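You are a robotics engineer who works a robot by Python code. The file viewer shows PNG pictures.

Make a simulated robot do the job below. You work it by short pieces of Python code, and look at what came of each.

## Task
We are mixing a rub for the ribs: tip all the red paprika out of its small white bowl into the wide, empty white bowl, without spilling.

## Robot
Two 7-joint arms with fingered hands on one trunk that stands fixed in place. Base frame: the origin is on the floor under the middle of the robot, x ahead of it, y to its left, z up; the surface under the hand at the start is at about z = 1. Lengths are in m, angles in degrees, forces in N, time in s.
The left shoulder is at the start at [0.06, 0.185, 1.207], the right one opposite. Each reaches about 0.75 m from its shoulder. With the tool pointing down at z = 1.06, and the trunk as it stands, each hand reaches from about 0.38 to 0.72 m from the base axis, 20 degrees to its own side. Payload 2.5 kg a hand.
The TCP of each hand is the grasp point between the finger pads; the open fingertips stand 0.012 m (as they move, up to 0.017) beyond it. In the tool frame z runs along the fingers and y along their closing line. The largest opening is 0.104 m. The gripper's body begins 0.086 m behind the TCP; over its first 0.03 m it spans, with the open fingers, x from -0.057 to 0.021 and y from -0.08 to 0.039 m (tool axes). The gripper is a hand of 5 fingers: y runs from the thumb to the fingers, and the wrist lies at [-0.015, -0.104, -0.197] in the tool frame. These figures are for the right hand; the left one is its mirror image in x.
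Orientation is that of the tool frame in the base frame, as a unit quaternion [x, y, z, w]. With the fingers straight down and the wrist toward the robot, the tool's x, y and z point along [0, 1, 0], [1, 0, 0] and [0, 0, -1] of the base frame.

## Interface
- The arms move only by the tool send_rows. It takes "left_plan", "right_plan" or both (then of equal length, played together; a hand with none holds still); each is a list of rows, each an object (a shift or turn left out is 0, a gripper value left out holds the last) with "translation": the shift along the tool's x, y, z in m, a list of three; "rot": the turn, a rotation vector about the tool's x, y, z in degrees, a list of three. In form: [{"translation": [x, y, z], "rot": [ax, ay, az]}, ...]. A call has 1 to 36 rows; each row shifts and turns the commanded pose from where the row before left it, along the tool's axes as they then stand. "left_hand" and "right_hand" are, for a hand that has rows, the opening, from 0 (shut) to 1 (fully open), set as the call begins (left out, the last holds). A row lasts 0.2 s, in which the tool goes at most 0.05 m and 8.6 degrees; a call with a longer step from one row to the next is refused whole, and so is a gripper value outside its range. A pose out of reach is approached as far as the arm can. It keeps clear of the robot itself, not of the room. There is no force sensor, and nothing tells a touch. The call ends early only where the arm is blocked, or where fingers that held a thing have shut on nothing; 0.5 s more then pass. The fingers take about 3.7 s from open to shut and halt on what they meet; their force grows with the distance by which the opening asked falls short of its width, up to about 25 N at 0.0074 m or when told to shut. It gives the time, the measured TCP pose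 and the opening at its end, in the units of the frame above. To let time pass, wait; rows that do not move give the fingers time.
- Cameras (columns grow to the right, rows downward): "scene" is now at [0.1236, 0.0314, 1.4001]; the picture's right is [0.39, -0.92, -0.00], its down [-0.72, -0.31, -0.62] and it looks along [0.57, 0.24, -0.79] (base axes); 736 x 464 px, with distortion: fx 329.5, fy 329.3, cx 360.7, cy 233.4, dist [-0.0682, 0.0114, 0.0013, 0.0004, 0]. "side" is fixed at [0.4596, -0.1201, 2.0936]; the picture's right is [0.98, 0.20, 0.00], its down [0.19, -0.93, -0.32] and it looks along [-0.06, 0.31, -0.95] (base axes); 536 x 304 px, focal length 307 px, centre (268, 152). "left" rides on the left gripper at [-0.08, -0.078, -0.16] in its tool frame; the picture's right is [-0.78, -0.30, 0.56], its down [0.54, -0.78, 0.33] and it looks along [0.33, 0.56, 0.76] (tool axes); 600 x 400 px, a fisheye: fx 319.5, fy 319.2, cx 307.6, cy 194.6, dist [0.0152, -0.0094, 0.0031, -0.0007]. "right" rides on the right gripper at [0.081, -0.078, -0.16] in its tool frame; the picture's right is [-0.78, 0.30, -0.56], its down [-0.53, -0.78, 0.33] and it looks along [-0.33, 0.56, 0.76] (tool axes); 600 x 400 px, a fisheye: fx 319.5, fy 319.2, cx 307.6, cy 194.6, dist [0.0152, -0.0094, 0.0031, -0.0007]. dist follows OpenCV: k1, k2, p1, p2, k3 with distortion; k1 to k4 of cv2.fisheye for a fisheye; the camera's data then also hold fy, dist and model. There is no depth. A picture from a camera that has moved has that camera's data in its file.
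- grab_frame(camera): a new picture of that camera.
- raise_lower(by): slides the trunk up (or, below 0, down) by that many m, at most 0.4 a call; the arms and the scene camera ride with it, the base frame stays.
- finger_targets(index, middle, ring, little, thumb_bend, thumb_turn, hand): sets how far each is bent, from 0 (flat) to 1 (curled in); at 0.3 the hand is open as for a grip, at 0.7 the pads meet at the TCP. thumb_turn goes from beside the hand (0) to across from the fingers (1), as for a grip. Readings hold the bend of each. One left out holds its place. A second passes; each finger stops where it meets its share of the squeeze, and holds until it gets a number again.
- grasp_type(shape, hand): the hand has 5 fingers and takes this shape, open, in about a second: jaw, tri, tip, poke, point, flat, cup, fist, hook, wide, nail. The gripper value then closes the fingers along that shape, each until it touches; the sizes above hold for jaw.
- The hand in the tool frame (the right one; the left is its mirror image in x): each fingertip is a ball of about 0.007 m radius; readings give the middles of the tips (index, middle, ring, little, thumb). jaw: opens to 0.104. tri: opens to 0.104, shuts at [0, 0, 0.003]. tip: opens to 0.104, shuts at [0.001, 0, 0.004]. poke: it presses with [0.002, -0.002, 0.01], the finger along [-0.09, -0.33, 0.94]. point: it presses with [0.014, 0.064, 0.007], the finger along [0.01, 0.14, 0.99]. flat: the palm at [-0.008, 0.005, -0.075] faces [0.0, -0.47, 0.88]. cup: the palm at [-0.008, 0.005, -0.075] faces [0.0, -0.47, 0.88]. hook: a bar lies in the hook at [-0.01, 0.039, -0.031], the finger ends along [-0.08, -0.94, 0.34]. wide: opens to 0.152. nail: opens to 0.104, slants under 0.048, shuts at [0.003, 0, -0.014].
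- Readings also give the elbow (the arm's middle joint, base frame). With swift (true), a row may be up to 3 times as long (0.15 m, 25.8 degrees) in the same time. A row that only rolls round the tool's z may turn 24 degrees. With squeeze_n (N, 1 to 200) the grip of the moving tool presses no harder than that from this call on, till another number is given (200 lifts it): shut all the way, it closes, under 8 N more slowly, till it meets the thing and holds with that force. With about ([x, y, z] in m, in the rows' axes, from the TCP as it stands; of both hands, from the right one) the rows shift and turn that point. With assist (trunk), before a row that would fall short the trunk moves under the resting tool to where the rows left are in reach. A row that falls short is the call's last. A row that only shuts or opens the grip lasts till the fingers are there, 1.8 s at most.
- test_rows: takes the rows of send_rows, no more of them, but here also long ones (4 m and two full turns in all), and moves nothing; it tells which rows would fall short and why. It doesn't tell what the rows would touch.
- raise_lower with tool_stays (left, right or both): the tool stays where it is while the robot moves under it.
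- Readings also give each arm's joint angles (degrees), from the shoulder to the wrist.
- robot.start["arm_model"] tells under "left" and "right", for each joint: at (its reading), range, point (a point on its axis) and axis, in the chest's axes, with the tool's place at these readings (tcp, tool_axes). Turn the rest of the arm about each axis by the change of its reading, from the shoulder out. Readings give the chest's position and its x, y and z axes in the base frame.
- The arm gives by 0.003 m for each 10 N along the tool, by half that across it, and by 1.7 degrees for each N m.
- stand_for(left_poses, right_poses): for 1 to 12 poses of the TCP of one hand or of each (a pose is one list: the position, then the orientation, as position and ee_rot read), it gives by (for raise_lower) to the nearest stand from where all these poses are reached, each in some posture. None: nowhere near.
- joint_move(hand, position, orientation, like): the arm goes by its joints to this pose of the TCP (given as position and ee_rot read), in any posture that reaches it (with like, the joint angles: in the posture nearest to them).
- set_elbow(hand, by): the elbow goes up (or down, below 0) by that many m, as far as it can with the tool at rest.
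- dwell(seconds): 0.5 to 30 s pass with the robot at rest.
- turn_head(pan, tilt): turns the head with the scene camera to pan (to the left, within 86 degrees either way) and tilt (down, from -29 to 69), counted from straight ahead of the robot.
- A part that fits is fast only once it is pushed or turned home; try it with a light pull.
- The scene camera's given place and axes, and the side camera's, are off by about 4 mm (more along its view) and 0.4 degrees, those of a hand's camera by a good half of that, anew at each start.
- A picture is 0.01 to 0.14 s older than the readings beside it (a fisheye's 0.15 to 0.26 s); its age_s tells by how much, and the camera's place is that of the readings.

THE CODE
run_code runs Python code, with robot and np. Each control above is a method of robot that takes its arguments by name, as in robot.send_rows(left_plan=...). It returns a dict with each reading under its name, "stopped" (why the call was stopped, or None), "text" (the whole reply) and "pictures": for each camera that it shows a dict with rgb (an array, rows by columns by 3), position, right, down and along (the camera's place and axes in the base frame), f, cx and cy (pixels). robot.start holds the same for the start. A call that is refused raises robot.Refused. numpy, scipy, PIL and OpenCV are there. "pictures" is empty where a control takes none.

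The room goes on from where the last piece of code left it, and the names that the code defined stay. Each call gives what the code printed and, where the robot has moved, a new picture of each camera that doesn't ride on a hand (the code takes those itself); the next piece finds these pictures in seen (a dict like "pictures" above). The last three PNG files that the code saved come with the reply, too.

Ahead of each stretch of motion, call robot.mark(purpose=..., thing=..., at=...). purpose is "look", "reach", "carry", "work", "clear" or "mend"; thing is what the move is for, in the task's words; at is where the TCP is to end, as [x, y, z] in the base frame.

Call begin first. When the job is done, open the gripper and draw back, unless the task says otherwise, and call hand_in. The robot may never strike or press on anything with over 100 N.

Request:
begin()

```text
The code runs in /workdir/runs/start0.
t: 0.0
left_position: [0.3147, 0.2905, 1.3705]
left_ee_rot: [0.706, 0.708, -0.001, 0.001]
left_grip_width: 0.1037
left_shape: jaw
left_bend: [0.3, 0.3, 0.3, 0.3, 0.3, 0.97]
left_fingertips: [[-0.0055, 0.0581, 0.0027], [0.0109, 0.0594, 0.0044], [0.0278, 0.0597, -0.0002], [0.0432, 0.0571, -0.0188], [0.0002, -0.0587, 0.0023]]
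left_joint angles: [12.0, 131.0, 37.2, 87.1, 126.4, -96.0, 21.2]
left_elbow: [0.0374, 0.3811, 1.3918]
right_position: [0.4335, -0.0798, 1.345]
right_ee_rot: [0.706, 0.708, 0.0, 0.0]
right_grip_width: 0.1037
right_shape: jaw
right_bend: [0.3, 0.3, 0.3, 0.3, 0.3, 0.97]
right_fingertips: [[0.0063, 0.0571, 0.0036], [-0.0118, 0.0597, 0.0035], [-0.028, 0.0581, 0.0], [-0.0426, 0.0567, -0.0187], [-0.0006, -0.0588, 0.0022]]
right_joint angles: [134.1, 24.6, -77.7, 76.7, -87.2, 106.2, -126.8]
right_elbow: [0.2389, -0.2789, 1.3875]
trunk travel left (down, up): [-0.762, 0.088]
chest position: [0.004, 0.0023, 1.2069]
chest axes: [[1.0, 0.0, -0.0026], [0.0, 1.0, -0.001], [0.0026, 0.001, 1.0]]
head pan, tilt: [23.2, 51.7]
at 0 s; pictures: scene, side
```

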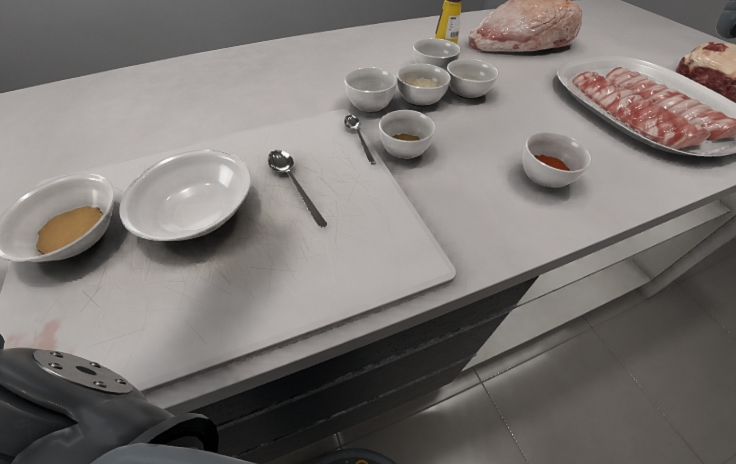

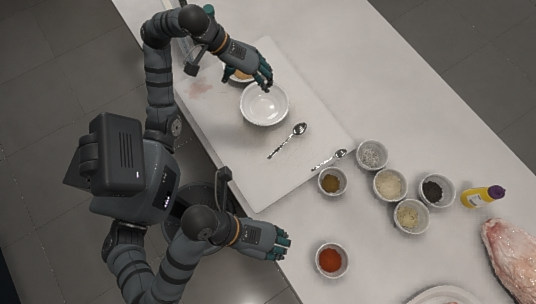

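```python
import cv2, json
from PIL import Image
s=robot.start
print(s.keys())
print(json.dumps(s['arm_model'],default=str)[:4000])
pics={}
for c in ['scene','side','left','right']:
    r=robot.grab_frame(camera=c)
    pics[c]=r['pictures'][c]
    print(c,{k:v for k,v in pics[c].items() if k!='rgb'})
def up(im,name,box=None,k=2):
    I=Image.fromarray(im)
    if box: I=I.crop(box)
    I=I.resize((int(I.width*k),int(I.height*k)),Image.BICUBIC); I.save(name)
up(pics['scene']['rgb'],'a.png',k=2)
up(pics['left']['rgb'],'b.png',k=2)
up(pics['right']['rgb'],'c.png',k=2)
```

```text
dict_keys(['stopped', 'text', 't', 'left_position', 'left_ee_rot', 'left_grip_width', 'left_shape', 'left_bend', 'left_fingertips', 'left_joint angles', 'left_elbow', 'right_position', 'right_ee_rot', 'right_grip_width', 'right_shape', 'right_bend', 'right_fingertips', 'right_joint angles', 'right_elbow', 'trunk travel left (down, up)', 'chest position', 'chest axes', 'head pan, tilt', 'pictures', 'arm_model'])
{"left": {"at": [12.01, 131.05, 37.19, 87.11, 126.39, -95.99, 21.21], "range": [[-66.0, 170.0], [-23.0, 147.0], [-147.0, 147.0], [2.0, 144.0], [-164.0, 164.0], [-115.0, 115.0], [-172.0, 172.0]], "point": [[0.0569, 0.1236, 0.0002], [0.0569, 0.1838, 0.0003], [0.0457, 0.2448, 0.0524], [0.0332, 0.3793, 0.1861], [0.0848, 0.3654, 0.2509], [0.2019, 0.3031, 0.3627], [0.2352, 0.3032, 0.3189]], "axis": [[0.0, -1.0, -0.001], [0.9776, -0.0002, 0.2105], [0.1383, -0.7535, -0.6427], [0.7174, 0.5236, -0.4595], [-0.6749, 0.3591, -0.6446], [-0.2868, -0.9326, -0.2193], [-0.6057, -0.0008, 0.7957]], "slides": [false, false, false, false, false, false, false], "tcp": [0.3073, 0.2883, 0.1659], "tool_axes": [[-0.0012, 1.0, 0.0001], [1.0, 0.0012, 0.0049], [0.0049, 0.0001, -1.0]]}, "right": {"at": [134.13, 24.64, -77.69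, 76.69, -87.16, 106.19, -126.82], "range": [[-66.0, 170.0], [-23.0, 147.0], [-147.0, 147.0], [2.0, 144.0], [-164.0, 164.0], [-115.0, 115.0], [-172.0, 172.0]], "point": [[0.0569, -0.126, 0.0], [0.0569, -0.1862, -0.0001], [0.1096, -0.22, 0.0513], [0.2355, -0.2812, 0.1799], [0.271, -0.2308, 0.2369], [0.3211, -0.0977, 0.3361], [0.3544, -0.0976, 0.2924]], "axis": [[0.0, -1.0, -0.001], [0.6982, 0.0007, -0.7159], [0.6508, -0.4175, 0.6342], [-0.7457, -0.1944, 0.6373], [0.2888, 0.7676, 0.5721], [-0.6367, 0.6003, -0.4841], [0.6062, 0.0016, -0.7953]], "slides": [false, false, false, false, false, false, false], "tcp": [0.4266, -0.0823, 0.1395], "tool_axes": [[0.0, 1.0, 0.0019], [1.0, 0.0, 0.0055], [0.0055, 0.0019, -1.0]]}}
scene {'position': array([0.1236, 0.0314, 1.4001]), 'right': array([ 3.936e-01, -9.193e-01, -1.000e-04]), 'down': array([-0.7232, -0.3096, -0.6173]), 'along': array([ 0.5675,  0.243 , -0.7867]), 'f': 329.5, 'cx': 360.7, 'cy': 233.4, 'fy': 329.3, 'dist': array([-0.0682,  0.0114,  0.0013,  0.0004,  0.    ]), 'model': 'radial', 'age_s': 0.05}
side {'position': array([ 0.4596, -0.1201,  2.0936]), 'right': array([0.9797, 0.2002, 0.    ]), 'down': array([ 0.19  , -0.9295, -0.3162]), 'along': array([-0.0633,  0.3098, -0.9487]), 'f': 307.4, 'cx': 268.0, 'cy': 152.0, 'age_s': 0.081}
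left {'position': array([0.2355, 0.2134, 1.5297]), 'right': array([-0.2951, -0.7775, -0.5553]), 'down': array([-0.7776,  0.5331, -0.3333]), 'along': array([ 0.5553,  0.3334, -0.7619]), 'f': 319.5, 'cx': 307.6, 'cy': 194.6, 'fy': 319.2, 'dist': array([ 0.0152, -0.0094,  0.0031, -0.0007]), 'model': 'fisheye', 'age_s': 0.218}
right {'position': array([3.5580e-01, 1.1000e-03, 1.5049e+00]), 'right': array([ 0.2956, -0.7757,  0.5576]), 'down': array([-0.7763, -0.5353, -0.333 ]), 'along': array([ 0.5567, -0.3345, -0.7603]), 'f': 319.5, 'cx': 307.6, 'cy': 194.6, 'fy': 319.2, 'dist': array([ 0.0152, -0.0094,  0.0031, -0.0007]), 'model': 'fisheye', 'age_s': 0.217}
at 0 s; pictures: a.png, b.png, c.png
```

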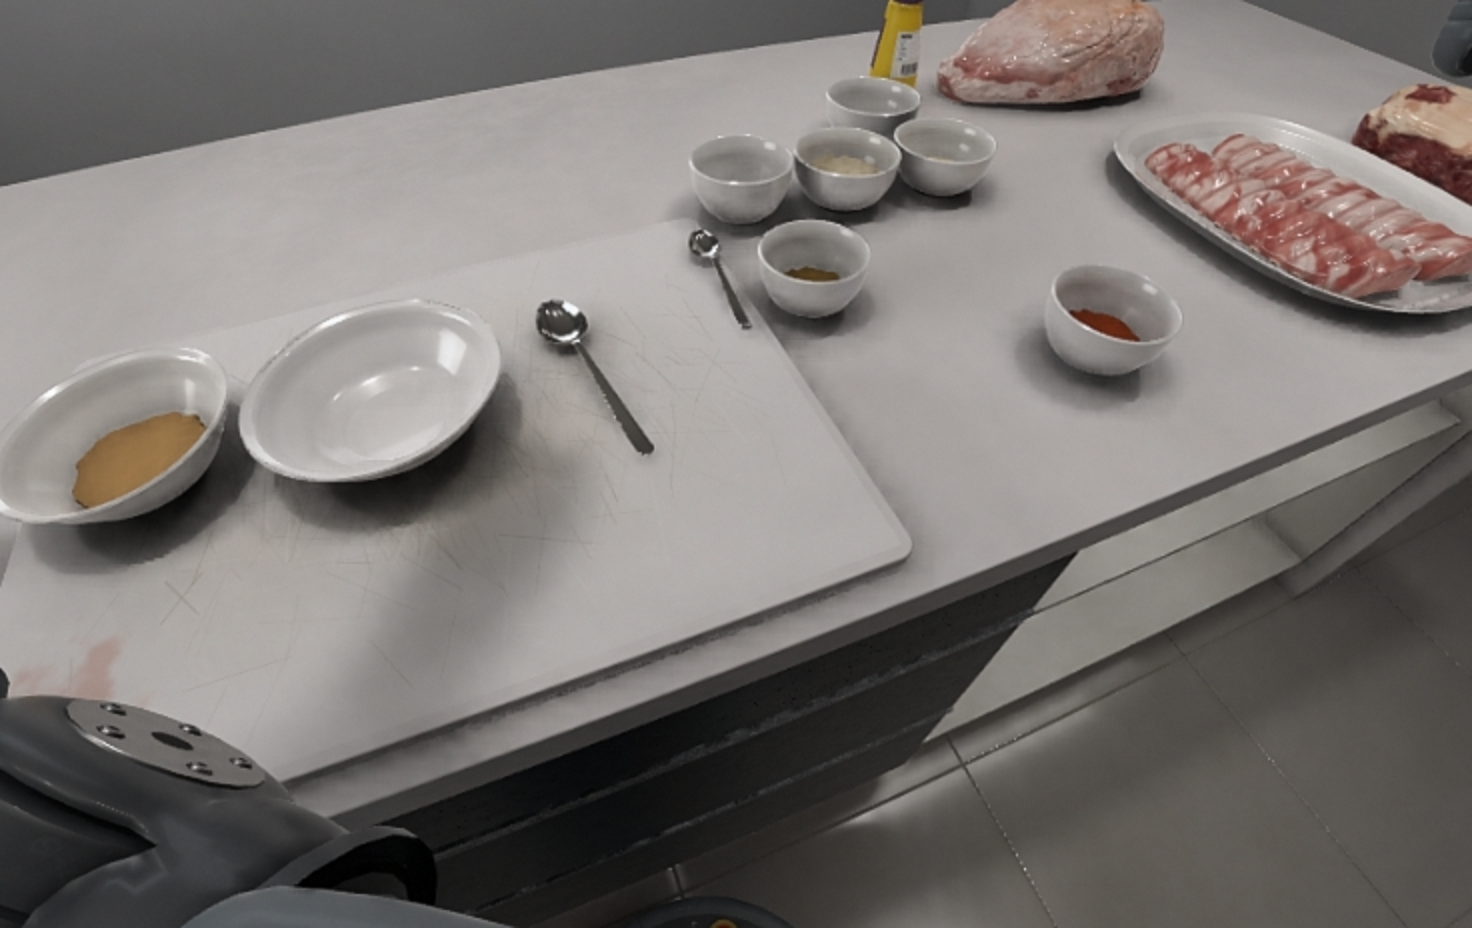

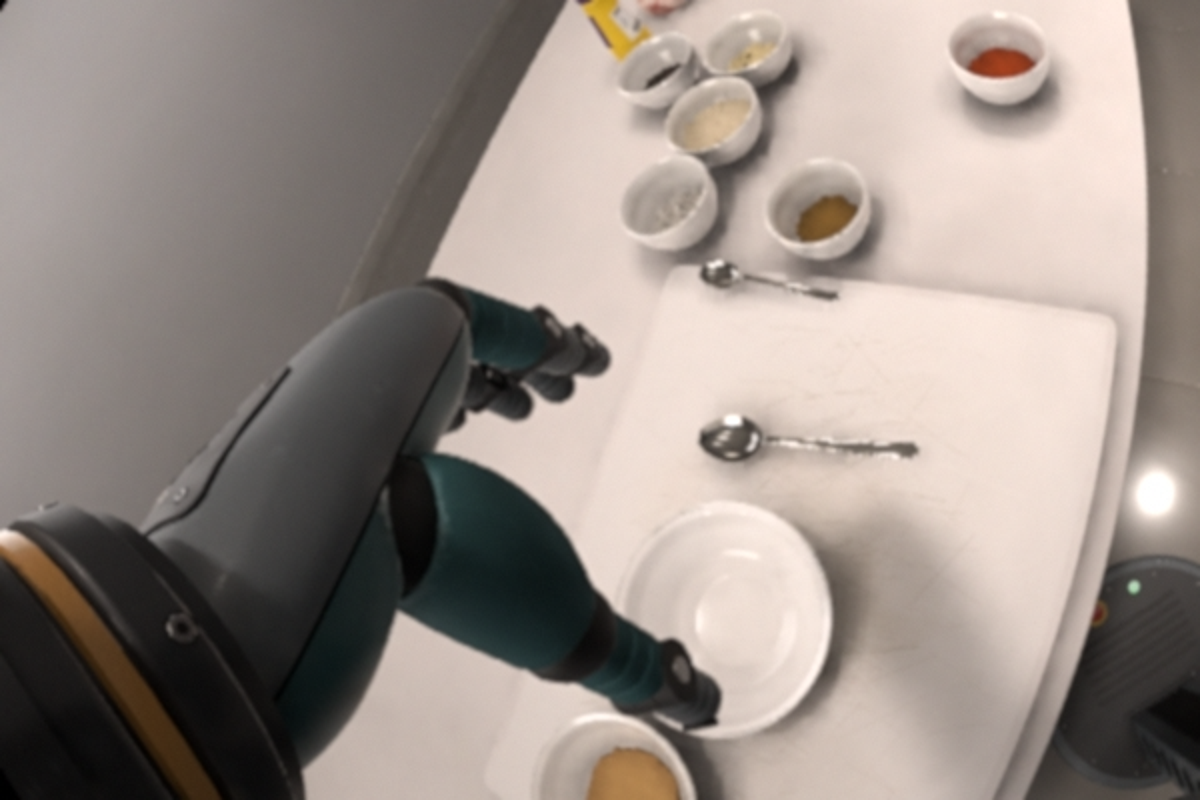

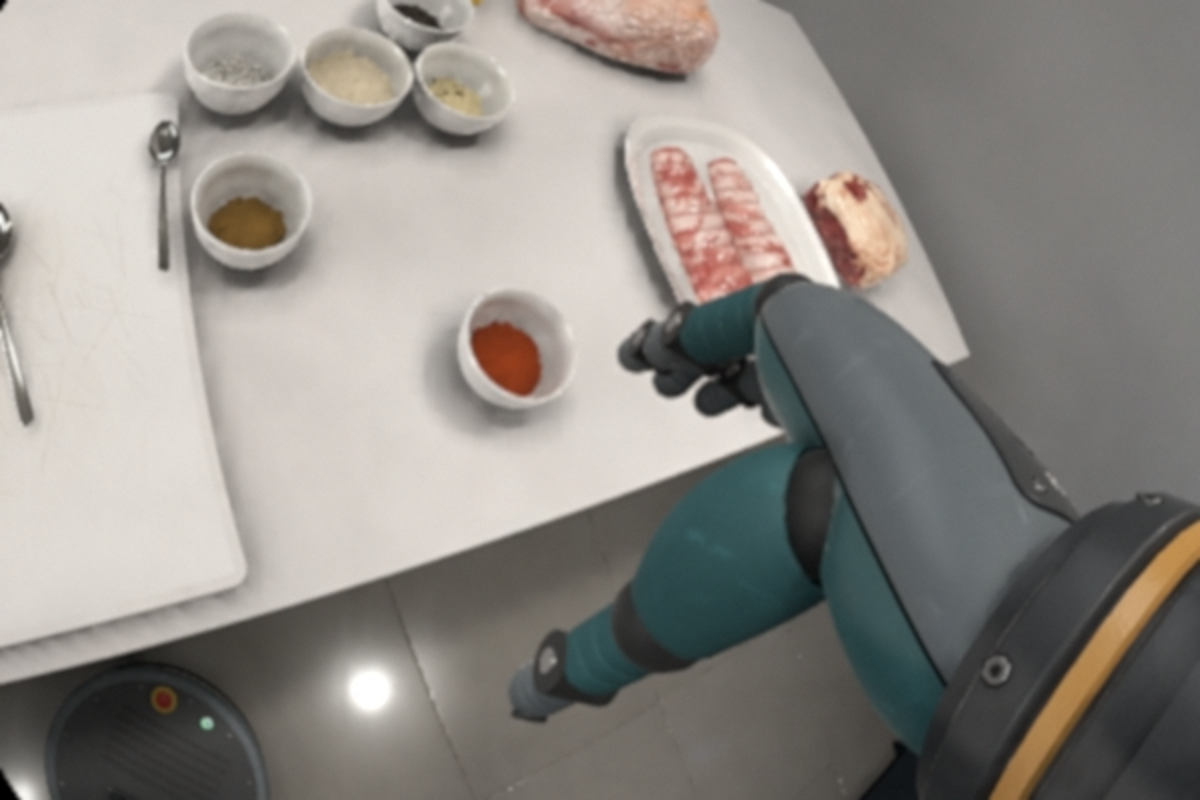

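```python
from scipy.spatial.transform import Rotation as Rot
from scipy.optimize import least_squares
def camR(p): return np.array([p['right'],p['down'],p['along']],float)
def K(p): return np.array([[p['f'],0,p['cx']],[0,p.get('fy',p['f']),p['cy']],[0,0,1.]])
def proj(p,P):
    P=np.atleast_2d(np.array(P,float)); Q=(P-p['position'])@camR(p).T
    m=p.get('model')
    if m=='fisheye':
        r=np.hypot(Q[:,0],Q[:,1]); th=np.arctan2(r,Q[:,2]); d=p['dist']
        td=th*(1+d[0]*th**2+d[1]*th**4+d[2]*th**6+d[3]*th**8)
        return np.c_[p['f']*td*Q[:,0]/r+p['cx'],p['fy']*td*Q[:,1]/r+p['cy']]
    d=np.array(p.get('dist',np.zeros(5)),float)
    return cv2.projectPoints(Q.reshape(-1,1,3),np.zeros(3),np.zeros(3),K(p),d)[0].reshape(-1,2)
def ray(p,uv):
    uv=np.array(uv,float).reshape(-1,1,2)
    if p.get('model')=='fisheye': n=cv2.fisheye.undistortPoints(uv,K(p),np.array(p['dist'],float))
    else: n=cv2.undistortPointsIter(uv,K(p),np.array(p.get('dist',np.zeros(5)),float),None,None,(3,100,1e-9))
    n=n.reshape(-1,2); d=np.c_[n,np.ones(len(n))]@camR(p)
    return d/np.linalg.norm(d,axis=1)[:,None]
def onz(p,uv,z):
    d=ray(p,uv); return p['position']+d*((z-p['position'][2])/d[:,2])[:,None]
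def tri(obs):
    A=np.zeros((3,3));b=np.zeros(3)
    for p,uv in obs:
        d=ray(p,uv)[0];M=np.eye(3)-np.outer(d,d);A+=M;b+=M@p['position']
    X=np.linalg.solve(A,b); return X,[np.round(proj(p,X)[0]-uv,1) for p,uv in obs]
def zoom(p,c,h=45,k=8,curves=(),grid=True):
    x0,y0=int(c[0]-h),int(c[1]-h)
    M=np.array([[k,0,-k*x0+(k-1)/2],[0,k,-k*y0+(k-1)/2]],float)
    im=cv2.warpAffine(p['rgb'],M,(2*h*k,2*h*k),flags=cv2.INTER_CUBIC)
    if grid:
        for x in range(x0,x0+2*h):
            if x%10==0:
                X=int((x-x0)*k+(k-1)/2); cv2.line(im,(X,0),(X,8),(0,0,255),1); cv2.putText(im,str(x),(X-12,20),0,0.35,(0,0,255),1)
        for y in range(y0,y0+2*h):
            if y%10==0:
                Y=int((y-y0)*k+(k-1)/2); cv2.line(im,(0,Y),(8,Y),(0,0,255),1); cv2.putText(im,str(y),(10,Y+4),0,0.35,(0,0,255),1)
    for P,col in curves:
        uv=proj(p,P)
        for u in uv: 
            q=(u-[x0,y0])*k+(k-1)/2
            if np.all(np.abs(q)<1e4): cv2.circle(im,(int(round(q[0])),int(round(q[1]))),1,col,-1)
    return im
def avg(c,n=6):
    L=[robot.grab_frame(camera=c)['pictures'][c] for i in range(n)]
    p=dict(L[-1]); p['rgb']=np.mean([l['rgb'] for l in L],axis=0).round().astype(np.uint8); return p
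P0={c:avg(c) for c in pics}
cs={'scene':(556,160),'side':(331,260),'left':(499,35),'right':(258,175)}
z=[zoom(P0[c],cs[c]) for c in cs]
Image.fromarray(np.vstack([np.hstack(z[:2]),np.hstack(z[2:])])).save('a.png')
cw={'scene':(185,195),'side':(264,103),'left':(362,310)}
z=[zoom(P0[c],cw[c],h=75,k=5) for c in cw]
Image.fromarray(np.vstack([np.hstack(z[:2]),np.hstack([z[2],z[2]*0])])).save('b.png')
up(P0['side']['rgb'],'c.png',k=3)
print(tri([(P0['scene'],(557,152)),(P0['side'],(331.5,260)),(P0['left'],(499,24)),(P0['right'],(258,174))]))
print(tri([(P0['scene'],(186,194)),(P0['side'],(264,103)),(P0['left'],(362,310))]))
```

```text
(array([ 0.66030958, -0.09638539,  1.05780636]), [array([-2.2,  0.6]), array([-0.2,  0.1]), array([ 0.3, -0.9]), array([ 0.7, -0. ])])
(array([0.3355473 , 0.40385531, 1.05886996]), [array([0.4, 0.5]), array([-0.4,  0.1]), array([-1.2, -0.8])])
at 0 s; pictures: a.png, b.png, c.png
```

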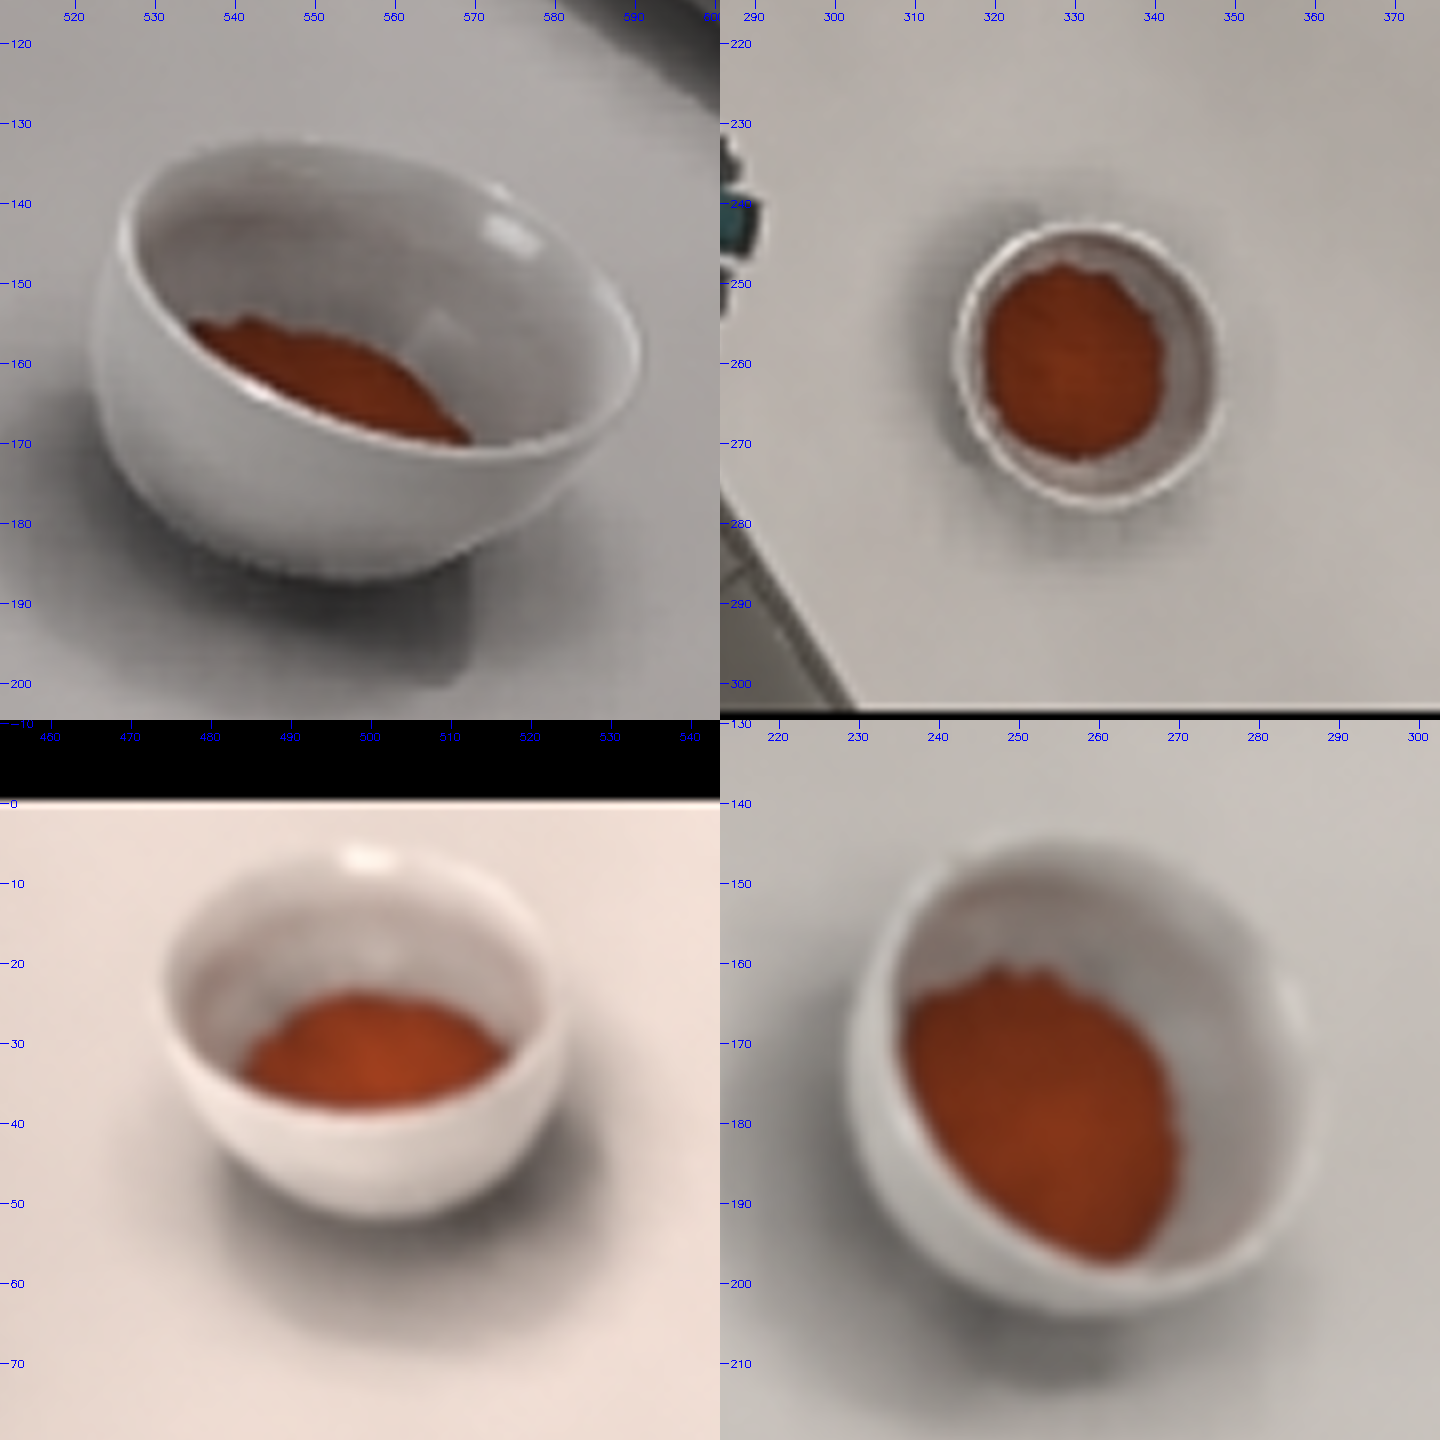

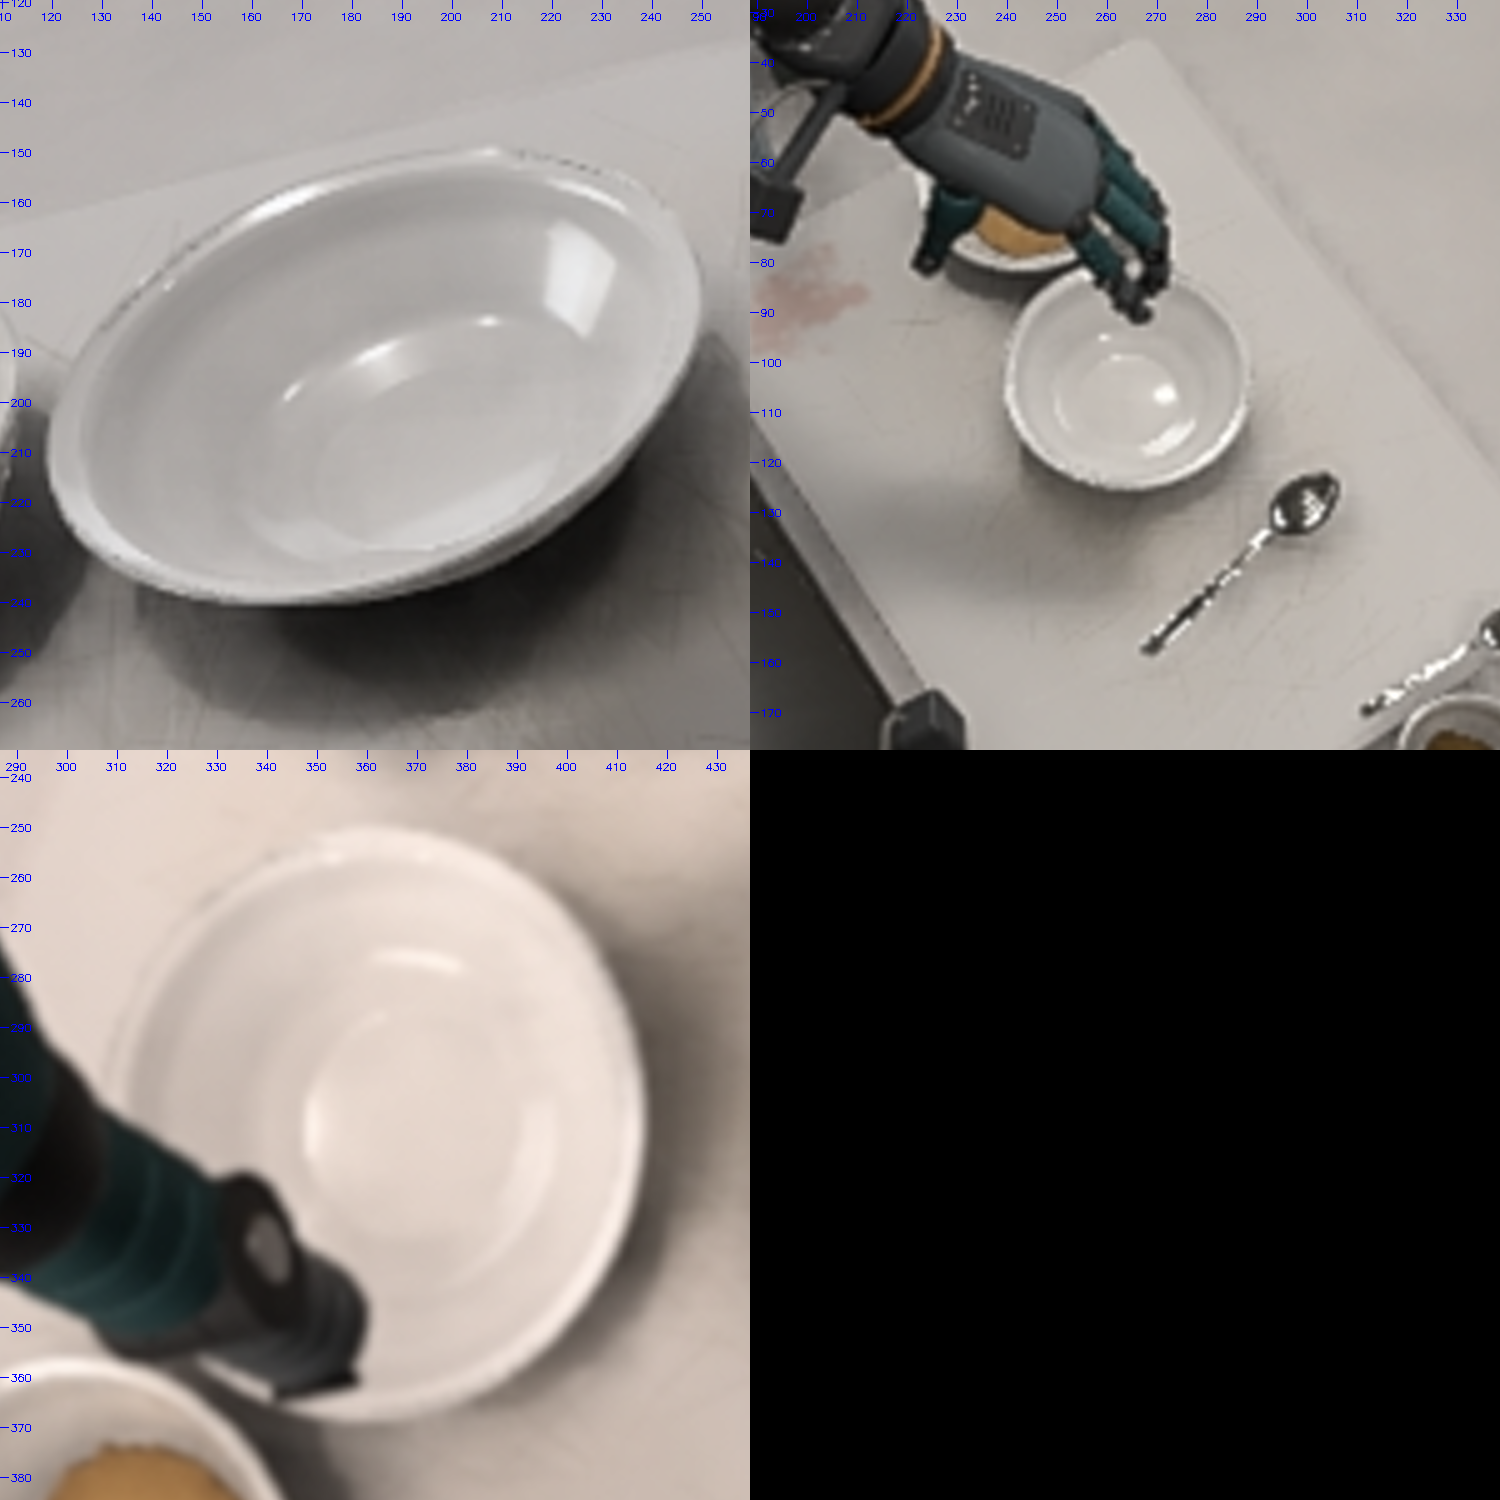

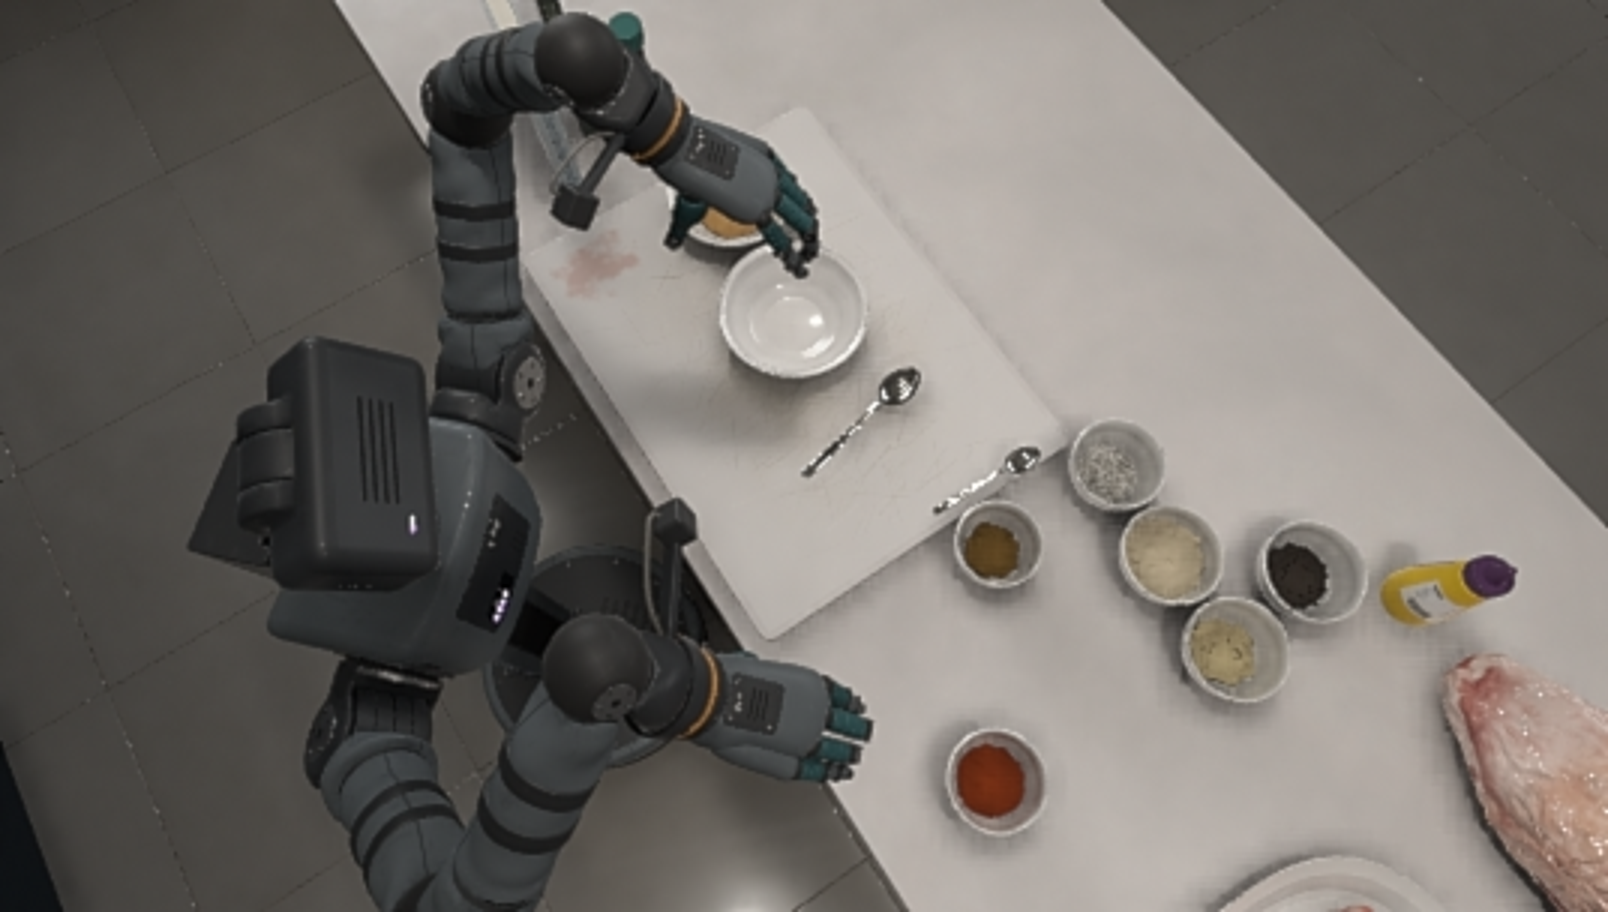

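```python
def unz(pts,c,h,k,off=(0,0)): return (np.array(pts,float)-off-(k-1)/2)/k+[int(c[0]-h),int(c[1]-h)]
rim={'scene':unz([(118,240),(135,195),(180,155),(280,139),(400,155),(500,188),(580,252),(625,308),(642,360),(622,412),(560,450),(480,462),(380,448),(260,402),(178,342),(132,287)],cs['scene'],45,8),
'side':unz([(952,355),(965,290),(1010,240),(1080,221),(1150,238),(1205,295),(1226,370),(1212,440),(1165,492),(1095,511),(1025,490),(972,430)],cs['side'],45,8,(720,0)),
'left':unz([(158,990),(190,905),(270,858),(370,843),(470,862),(540,925),(563,1000),(480,1105),(360,1125),(240,1092)],cs['left'],45,8,(0,720)),
'right':unz([(878,1000),(900,900),(960,848),(1050,830),(1150,850),(1240,915),(1300,1000),(1328,1110),(1300,1220),(1240,1275),(1160,1292),(1060,1274),(960,1205),(900,1115)],cs['right'],45,8,(720,720))}
wr={'scene':unz([(47,450),(75,365),(150,280),(260,200),(380,160),(490,148),(600,170),(675,220),(704,295),(685,380),(620,465),(520,540),(400,588),(280,604),(170,590),(85,540)],cw['scene'],75,5),
'side':unz([(1004,385),(1020,320),(1060,280),(1200,280),(1240,325),(1252,380),(1235,435),(1190,475),(1130,491),(1070,478),(1022,438)],cw['side'],75,5,(750,0)),
'left':unz([(105,1080),(140,970),(230,875),(370,826),(490,855),(590,950),(645,1090),(630,1230),(560,1340),(460,1405),(360,1423),(270,1410)],cw['left'],75,5,(0,750))}
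def fitc(obs,x0,P=P0):
    def f(x):
        return np.concatenate([np.linalg.norm(onz(P[c],obs[c],x[2])[:,:2]-x[:2],axis=1)-x[3] for c in obs])
    r=least_squares(f,x0); return r.x,np.std(r.fun)
def fit1(p,uv,z):
    Q=onz(p,uv,z)[:,:2]
    r=least_squares(lambda x:np.linalg.norm(Q-x[:2],axis=1)-x[2],[*Q.mean(0),.05]); return r.x.round(4),np.std(r.fun).round(4)
b,e=fitc(rim,[.66,-.096,1.057,.05]);print(b,e)
for c in rim: print(c,fit1(P0[c],rim[c],b[2]))
w,e=fitc(wr,[.335,.4,1.057,.09]);print(w,e)
for c in wr: print(c,fit1(P0[c],wr[c],w[2]))
# board corner, spoon ends
print(tri([(P0['scene'],(323.5,225.5)),(P0['side'],(268.5,157.5)),(P0['left'],(458,225)),(P0['right'],(13.5,211))]))
print(tri([(P0['scene'],(372.5,163)),(P0['side'],(312,170)),(P0['left'],(418,148)),(P0['right'],(81.5,134))]))
print(tri([(P0['scene'],(454,276)),(P0['side'],(256,212.5)),(P0['left'],(556,158.5)),(P0['right'],(121,290.5))]))
# table near edge
z=[zoom(P0['scene'],(600,245),h=60,k=6),zoom(P0['right'],(260,260),h=60,k=6),zoom(P0['left'],(550,70),h=60,k=6),zoom(P0['side'],(280,250),h=60,k=6)]
Image.fromarray(np.vstack([np.hstack(z[:2]),np.hstack(z[2:])])).save('a.png')
```

```text
[ 0.66205268 -0.09722713  1.06218425  0.05398697] 0.001946150803418205
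scene (array([ 0.6612, -0.0994,  0.0538]), np.float64(0.0008))
side (array([ 0.6604, -0.0957,  0.0544]), np.float64(0.0004))
left (array([ 0.661 , -0.0955,  0.0536]), np.float64(0.0011))
right (array([ 0.6651, -0.0974,  0.0541]), np.float64(0.0008))
[0.33820707 0.40523614 1.06542648 0.09474372] 0.001829700683113801
scene (array([0.3398, 0.4041, 0.0947]), np.float64(0.0008))
side (array([0.3381, 0.4043, 0.094 ]), np.float64(0.0011))
left (array([0.3366, 0.4082, 0.0957]), np.float64(0.0009))
(array([0.39345962, 0.20984896, 1.01242644]), [array([-0.7,  0.6]), array([-0.2,  0.6]), array([-0.6, -1.1]), array([-1.1, -0.4])])
(array([0.55854452, 0.19582339, 1.01284281]), [array([-0.6,  0.3]), array([0.1, 0.4]), array([-0. , -0.8]), array([-0.9, -0.1])])
(array([0.38989428, 0.00512248, 1.00847164]), [array([ 0. , -1.1]), array([-0.4,  0.7]), array([0.3, 1. ]), array([-0.6, -1.2])])
at 0 s; pictures: a.png
```

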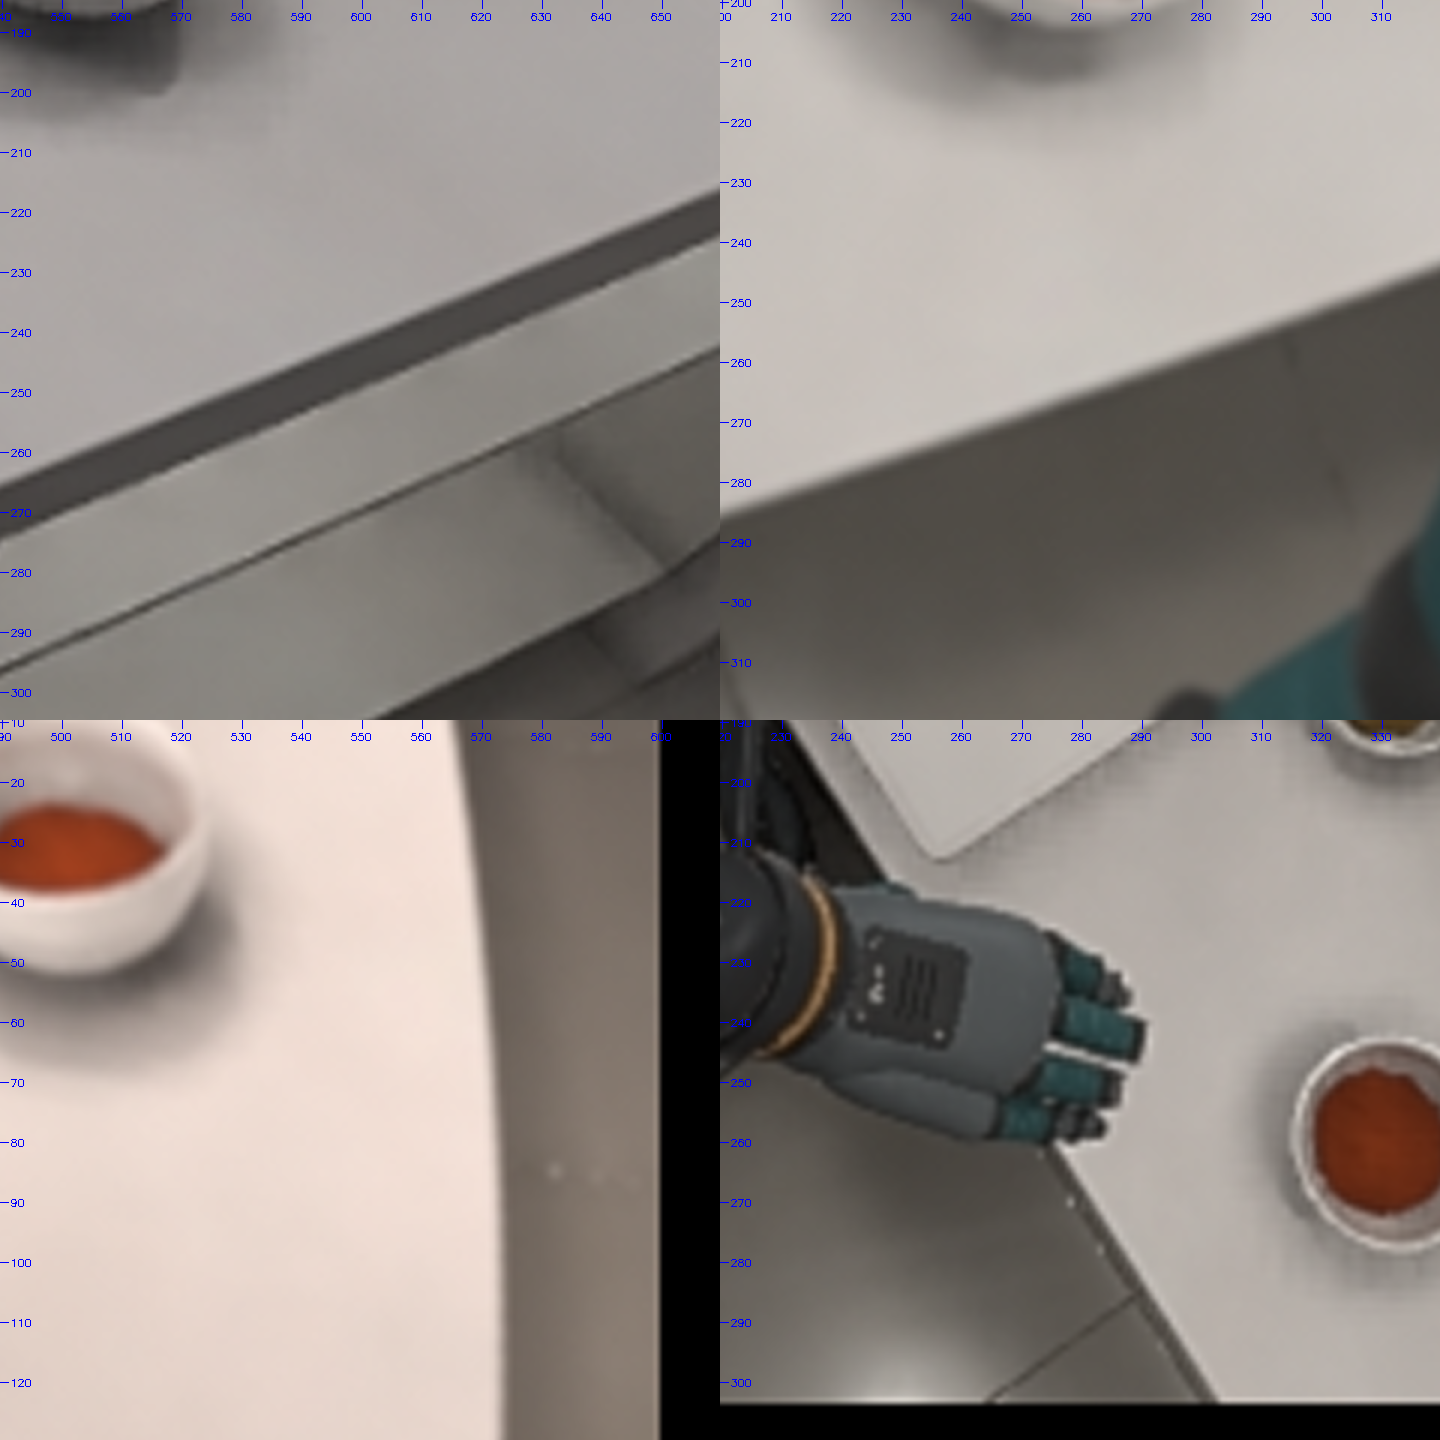

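```python
# table height from its near edge
edge={'scene':unz([(0,490),(360,337),(718,188)],(600,245),60,6),'right':unz([(722,512),(1080,392),(1438,266)],(260,260),60,6,(720,0)),
'left':unz([(456,725),(490,1080),(503,1436)],(550,70),60,6,(0,720)),'side':unz([(790,722),(885,880),(1058,1150),(1218,1400)],(280,250),60,6,(720,720))}
def f(x):
    return np.concatenate([onz(P0[c],edge[c],x[0])[:,:2]@[np.cos(x[1]),np.sin(x[1])]-x[2] for c in edge])
r=least_squares(f,[1,.8,.25]);print(r.x,r.fun.round(4)); tedge=r.x
# bowl profile
sil={'scene':unz([(103,280),(90,350),(100,430),(140,500),(210,550),(290,577),(370,581),(450,560),(520,522),(580,465)],cs['scene'],45,8),
'left':unz([(175,1060),(215,1125),(270,1180),(330,1213),(390,1221),(450,1205),(510,1155),(555,1085)],cs['left'],45,8,(0,720)),
'right':unz([(858,980),(846,1070),(862,1160),(910,1240),(990,1297),(1080,1319),(1170,1310)],cs['right'],45,8,(720,720))}
zs=np.arange(1.0,1.0625,0.005)
for c in sil:
    cc=fit1(P0[c],rim[c],b[2])[0][:2]
    print(c,[round(float(np.min(np.linalg.norm(onz(P0[c],sil[c],z)[:,:2]-cc,axis=1))),4) for z in zs])
print(zs)
# hand rectified into tool plane
def rect(p,pos,R,x,k=5000):
    ys=np.arange(-0.11,0.11,1/k); zs=np.arange(-0.15,0.03,1/k)
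    Y,Z=np.meshgrid(ys,zs); Pt=np.c_[np.full(Y.size,x),Y.ravel(),Z.ravel()]
    uv=proj(p,Pt@R.T+pos).astype(np.float32)
    im=cv2.remap(p['rgb'],uv[:,0].reshape(Y.shape),uv[:,1].reshape(Y.shape),cv2.INTER_CUBIC)
    im=(255*(im/255.)**0.6).astype(np.uint8)
    for y in np.arange(-0.1,0.11,0.02):
        X=int((y+0.11)*k); cv2.line(im,(X,0),(X,im.shape[0]),(0,0,255),1); cv2.putText(im,'%.2f'%y,(X,12),0,.45,(255,0,0),1)
    for z in np.arange(-0.14,0.03,0.02):
        X=int((z+0.15)*k); cv2.line(im,(0,X),(im.shape[1],X),(0,0,255),1); cv2.putText(im,'%.2f'%z,(0,X),0,.45,(255,0,0),1)
    cv2.circle(im,(int(.11*k),int(.15*k)),int(.054*k),(255,255,0),1)
    return im
Rr=Rot.from_quat(s['right_ee_rot']).as_matrix(); pr=np.array(s['right_position'])
Image.fromarray(rect(P0['right'],pr,Rr,0.009)).save('a.png')
Image.fromarray(rect(P0['right'],pr,Rr,0.0)).save('b.png')
for n,uv in dict(cumin=(332,181),salt=(372,155),b3=(390,185),b4=(412,216),pep=(437,190),plate=(445,286)).items(): print(n,onz(P0['side'],uv,1.06).round(3))
print('sugar',onz(P0['scene'],(55,215),1.07), 'plate',onz(P0['scene'],[(557,75),(600,117),(660,148),(720,156)],1.025))
```

```text
[0.99411597 0.78594287 0.25027481] [-0.0007 -0.0001 -0.0007  0.0015  0.002   0.0019 -0.0027  0.0001 -0.0014
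  0.0009 -0.0014 -0.0001  0.0009]
scene [0.0211, 0.0277, 0.0341, 0.0395, 0.0432, 0.0461, 0.0483, 0.05, 0.0515, 0.0515, 0.0526, 0.0543, 0.057]
left [0.0272, 0.0314, 0.0356, 0.0384, 0.0411, 0.0442, 0.0475, 0.0494, 0.051, 0.0529, 0.0532, 0.0541, 0.0555]
right [0.0315, 0.0344, 0.0373, 0.0402, 0.043, 0.0456, 0.0483, 0.0501, 0.0521, 0.0538, 0.0549, 0.0561, 0.0573]
[1.    1.005 1.01  1.015 1.02  1.025 1.03  1.035 1.04  1.045 1.05  1.055
 1.06 ]
cumin [[0.627 0.159 1.06 ]]
salt [[0.753 0.28  1.06 ]]
b3 [[0.823 0.184 1.06 ]]
b4 [[0.903 0.094 1.06 ]]
pep [[0.982 0.199 1.06 ]]
plate [[ 1.015 -0.101  1.06 ]]
sugar [[0.22234658 0.54514392 1.07      ]] plate [[ 1.04698614 -0.1035824   1.025     ]
 [ 0.88572809 -0.19698446  1.025     ]
 [ 0.82138883 -0.30733863  1.025     ]
 [ 0.84924061 -0.42234755  1.025     ]]
at 0 s; pictures: a.png, b.png
```

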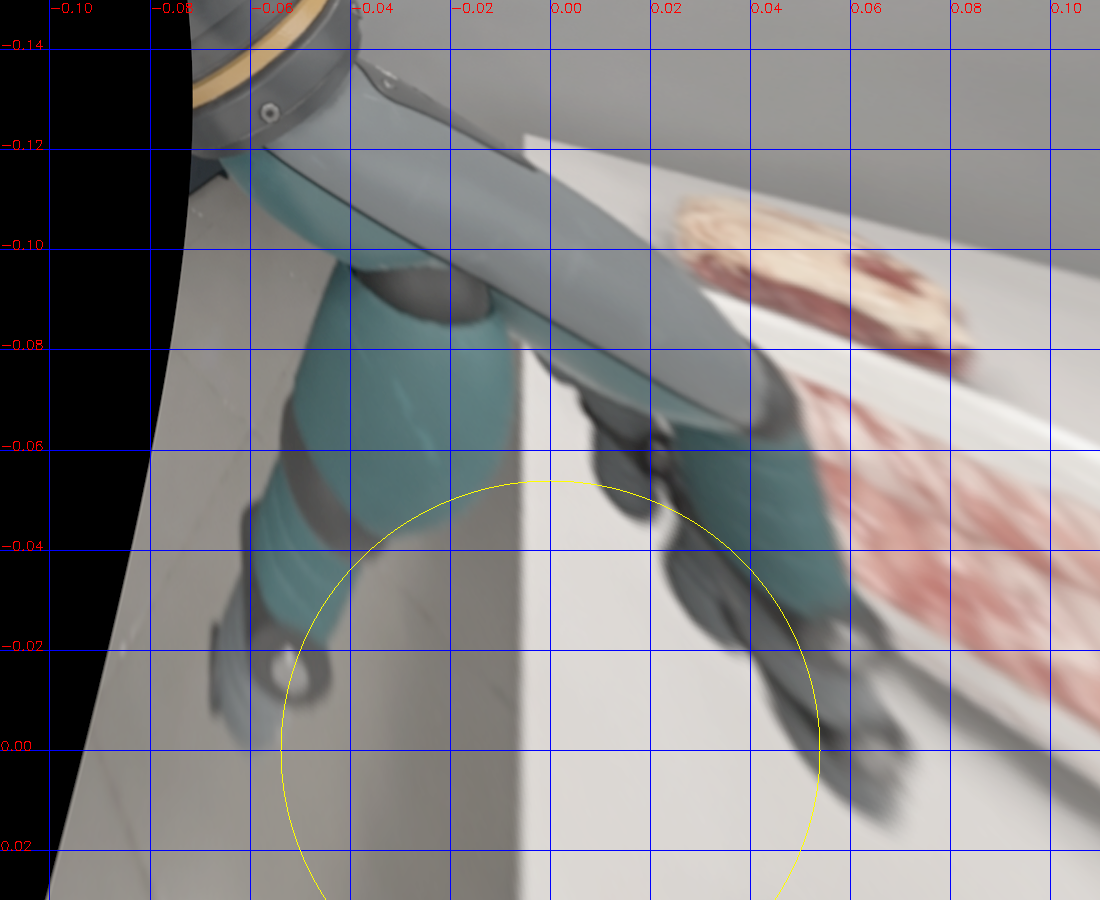

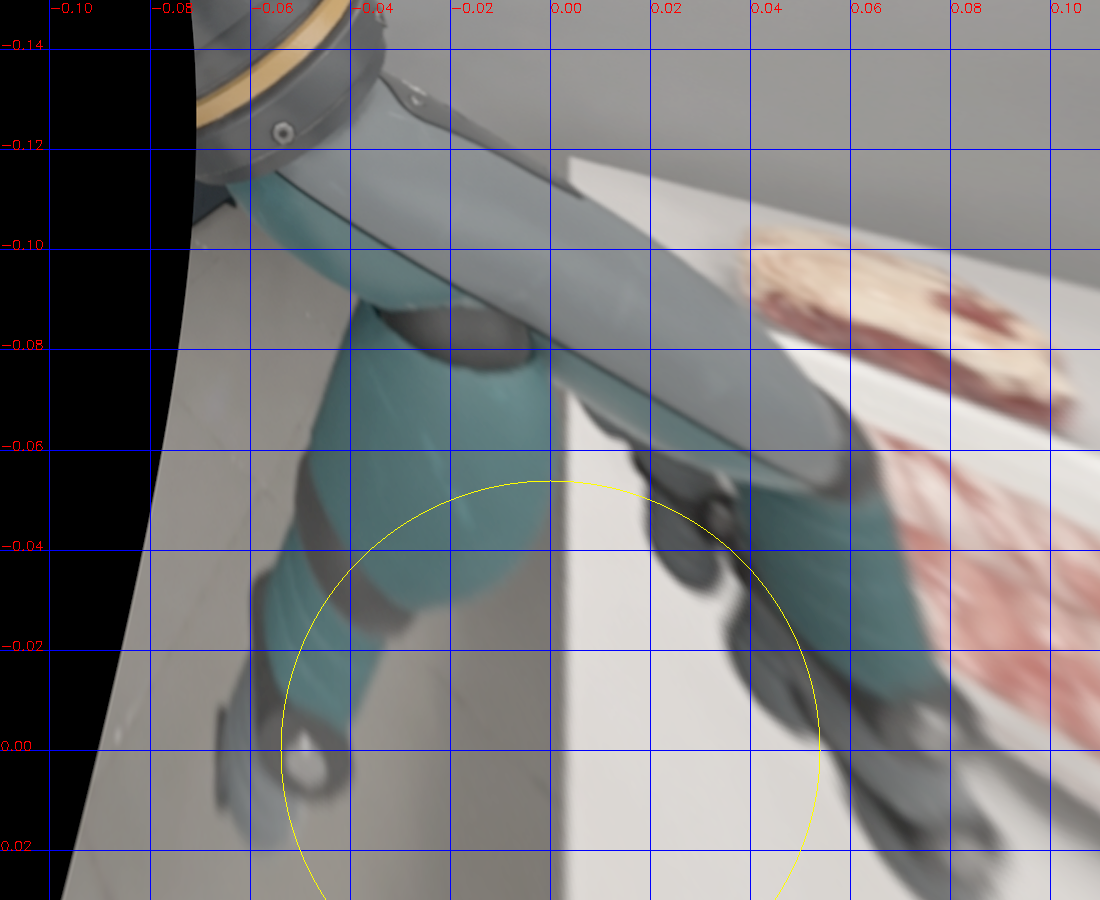

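```python
def pose(r,h='right'): return np.array(r[h+'_position']),Rot.from_quat(r[h+'_ee_rot']).as_matrix()
def tips(r,h='right'):
    p,R=pose(r,h); return np.array(r[h+'_fingertips'])@R.T+p
def bright(p,g=0.55):
    q=dict(p); q['rgb']=(255*(p['rgb']/255.)**g).astype(np.uint8); return q
tr=tips(s); tl=tips(s,'left')
z=[zoom(bright(P0['side']),(262,238),h=36,k=10,curves=[(tr,(255,0,0))]),zoom(bright(P0['side']),(247,65),h=36,k=10,curves=[(tl,(255,0,0))]),
zoom(bright(P0['right']),(360,180),h=60,k=6,curves=[(tr,(255,0,0))]),zoom(bright(P0['left']),(255,180),h=60,k=6,curves=[(tl,(255,0,0))])]
Image.fromarray(np.vstack([np.hstack(z[:2]),np.hstack(z[2:])])).save('a.png')
z=[zoom(bright(P0['right']),(330,290),h=90,k=4,curves=[(tr,(255,0,0))]),zoom(bright(P0['left']),(280,290),h=90,k=4,curves=[(tl,(255,0,0))])]
Image.fromarray(np.hstack(z)).save('b.png')
```

```text
at 0 s; pictures: a.png, b.png
```

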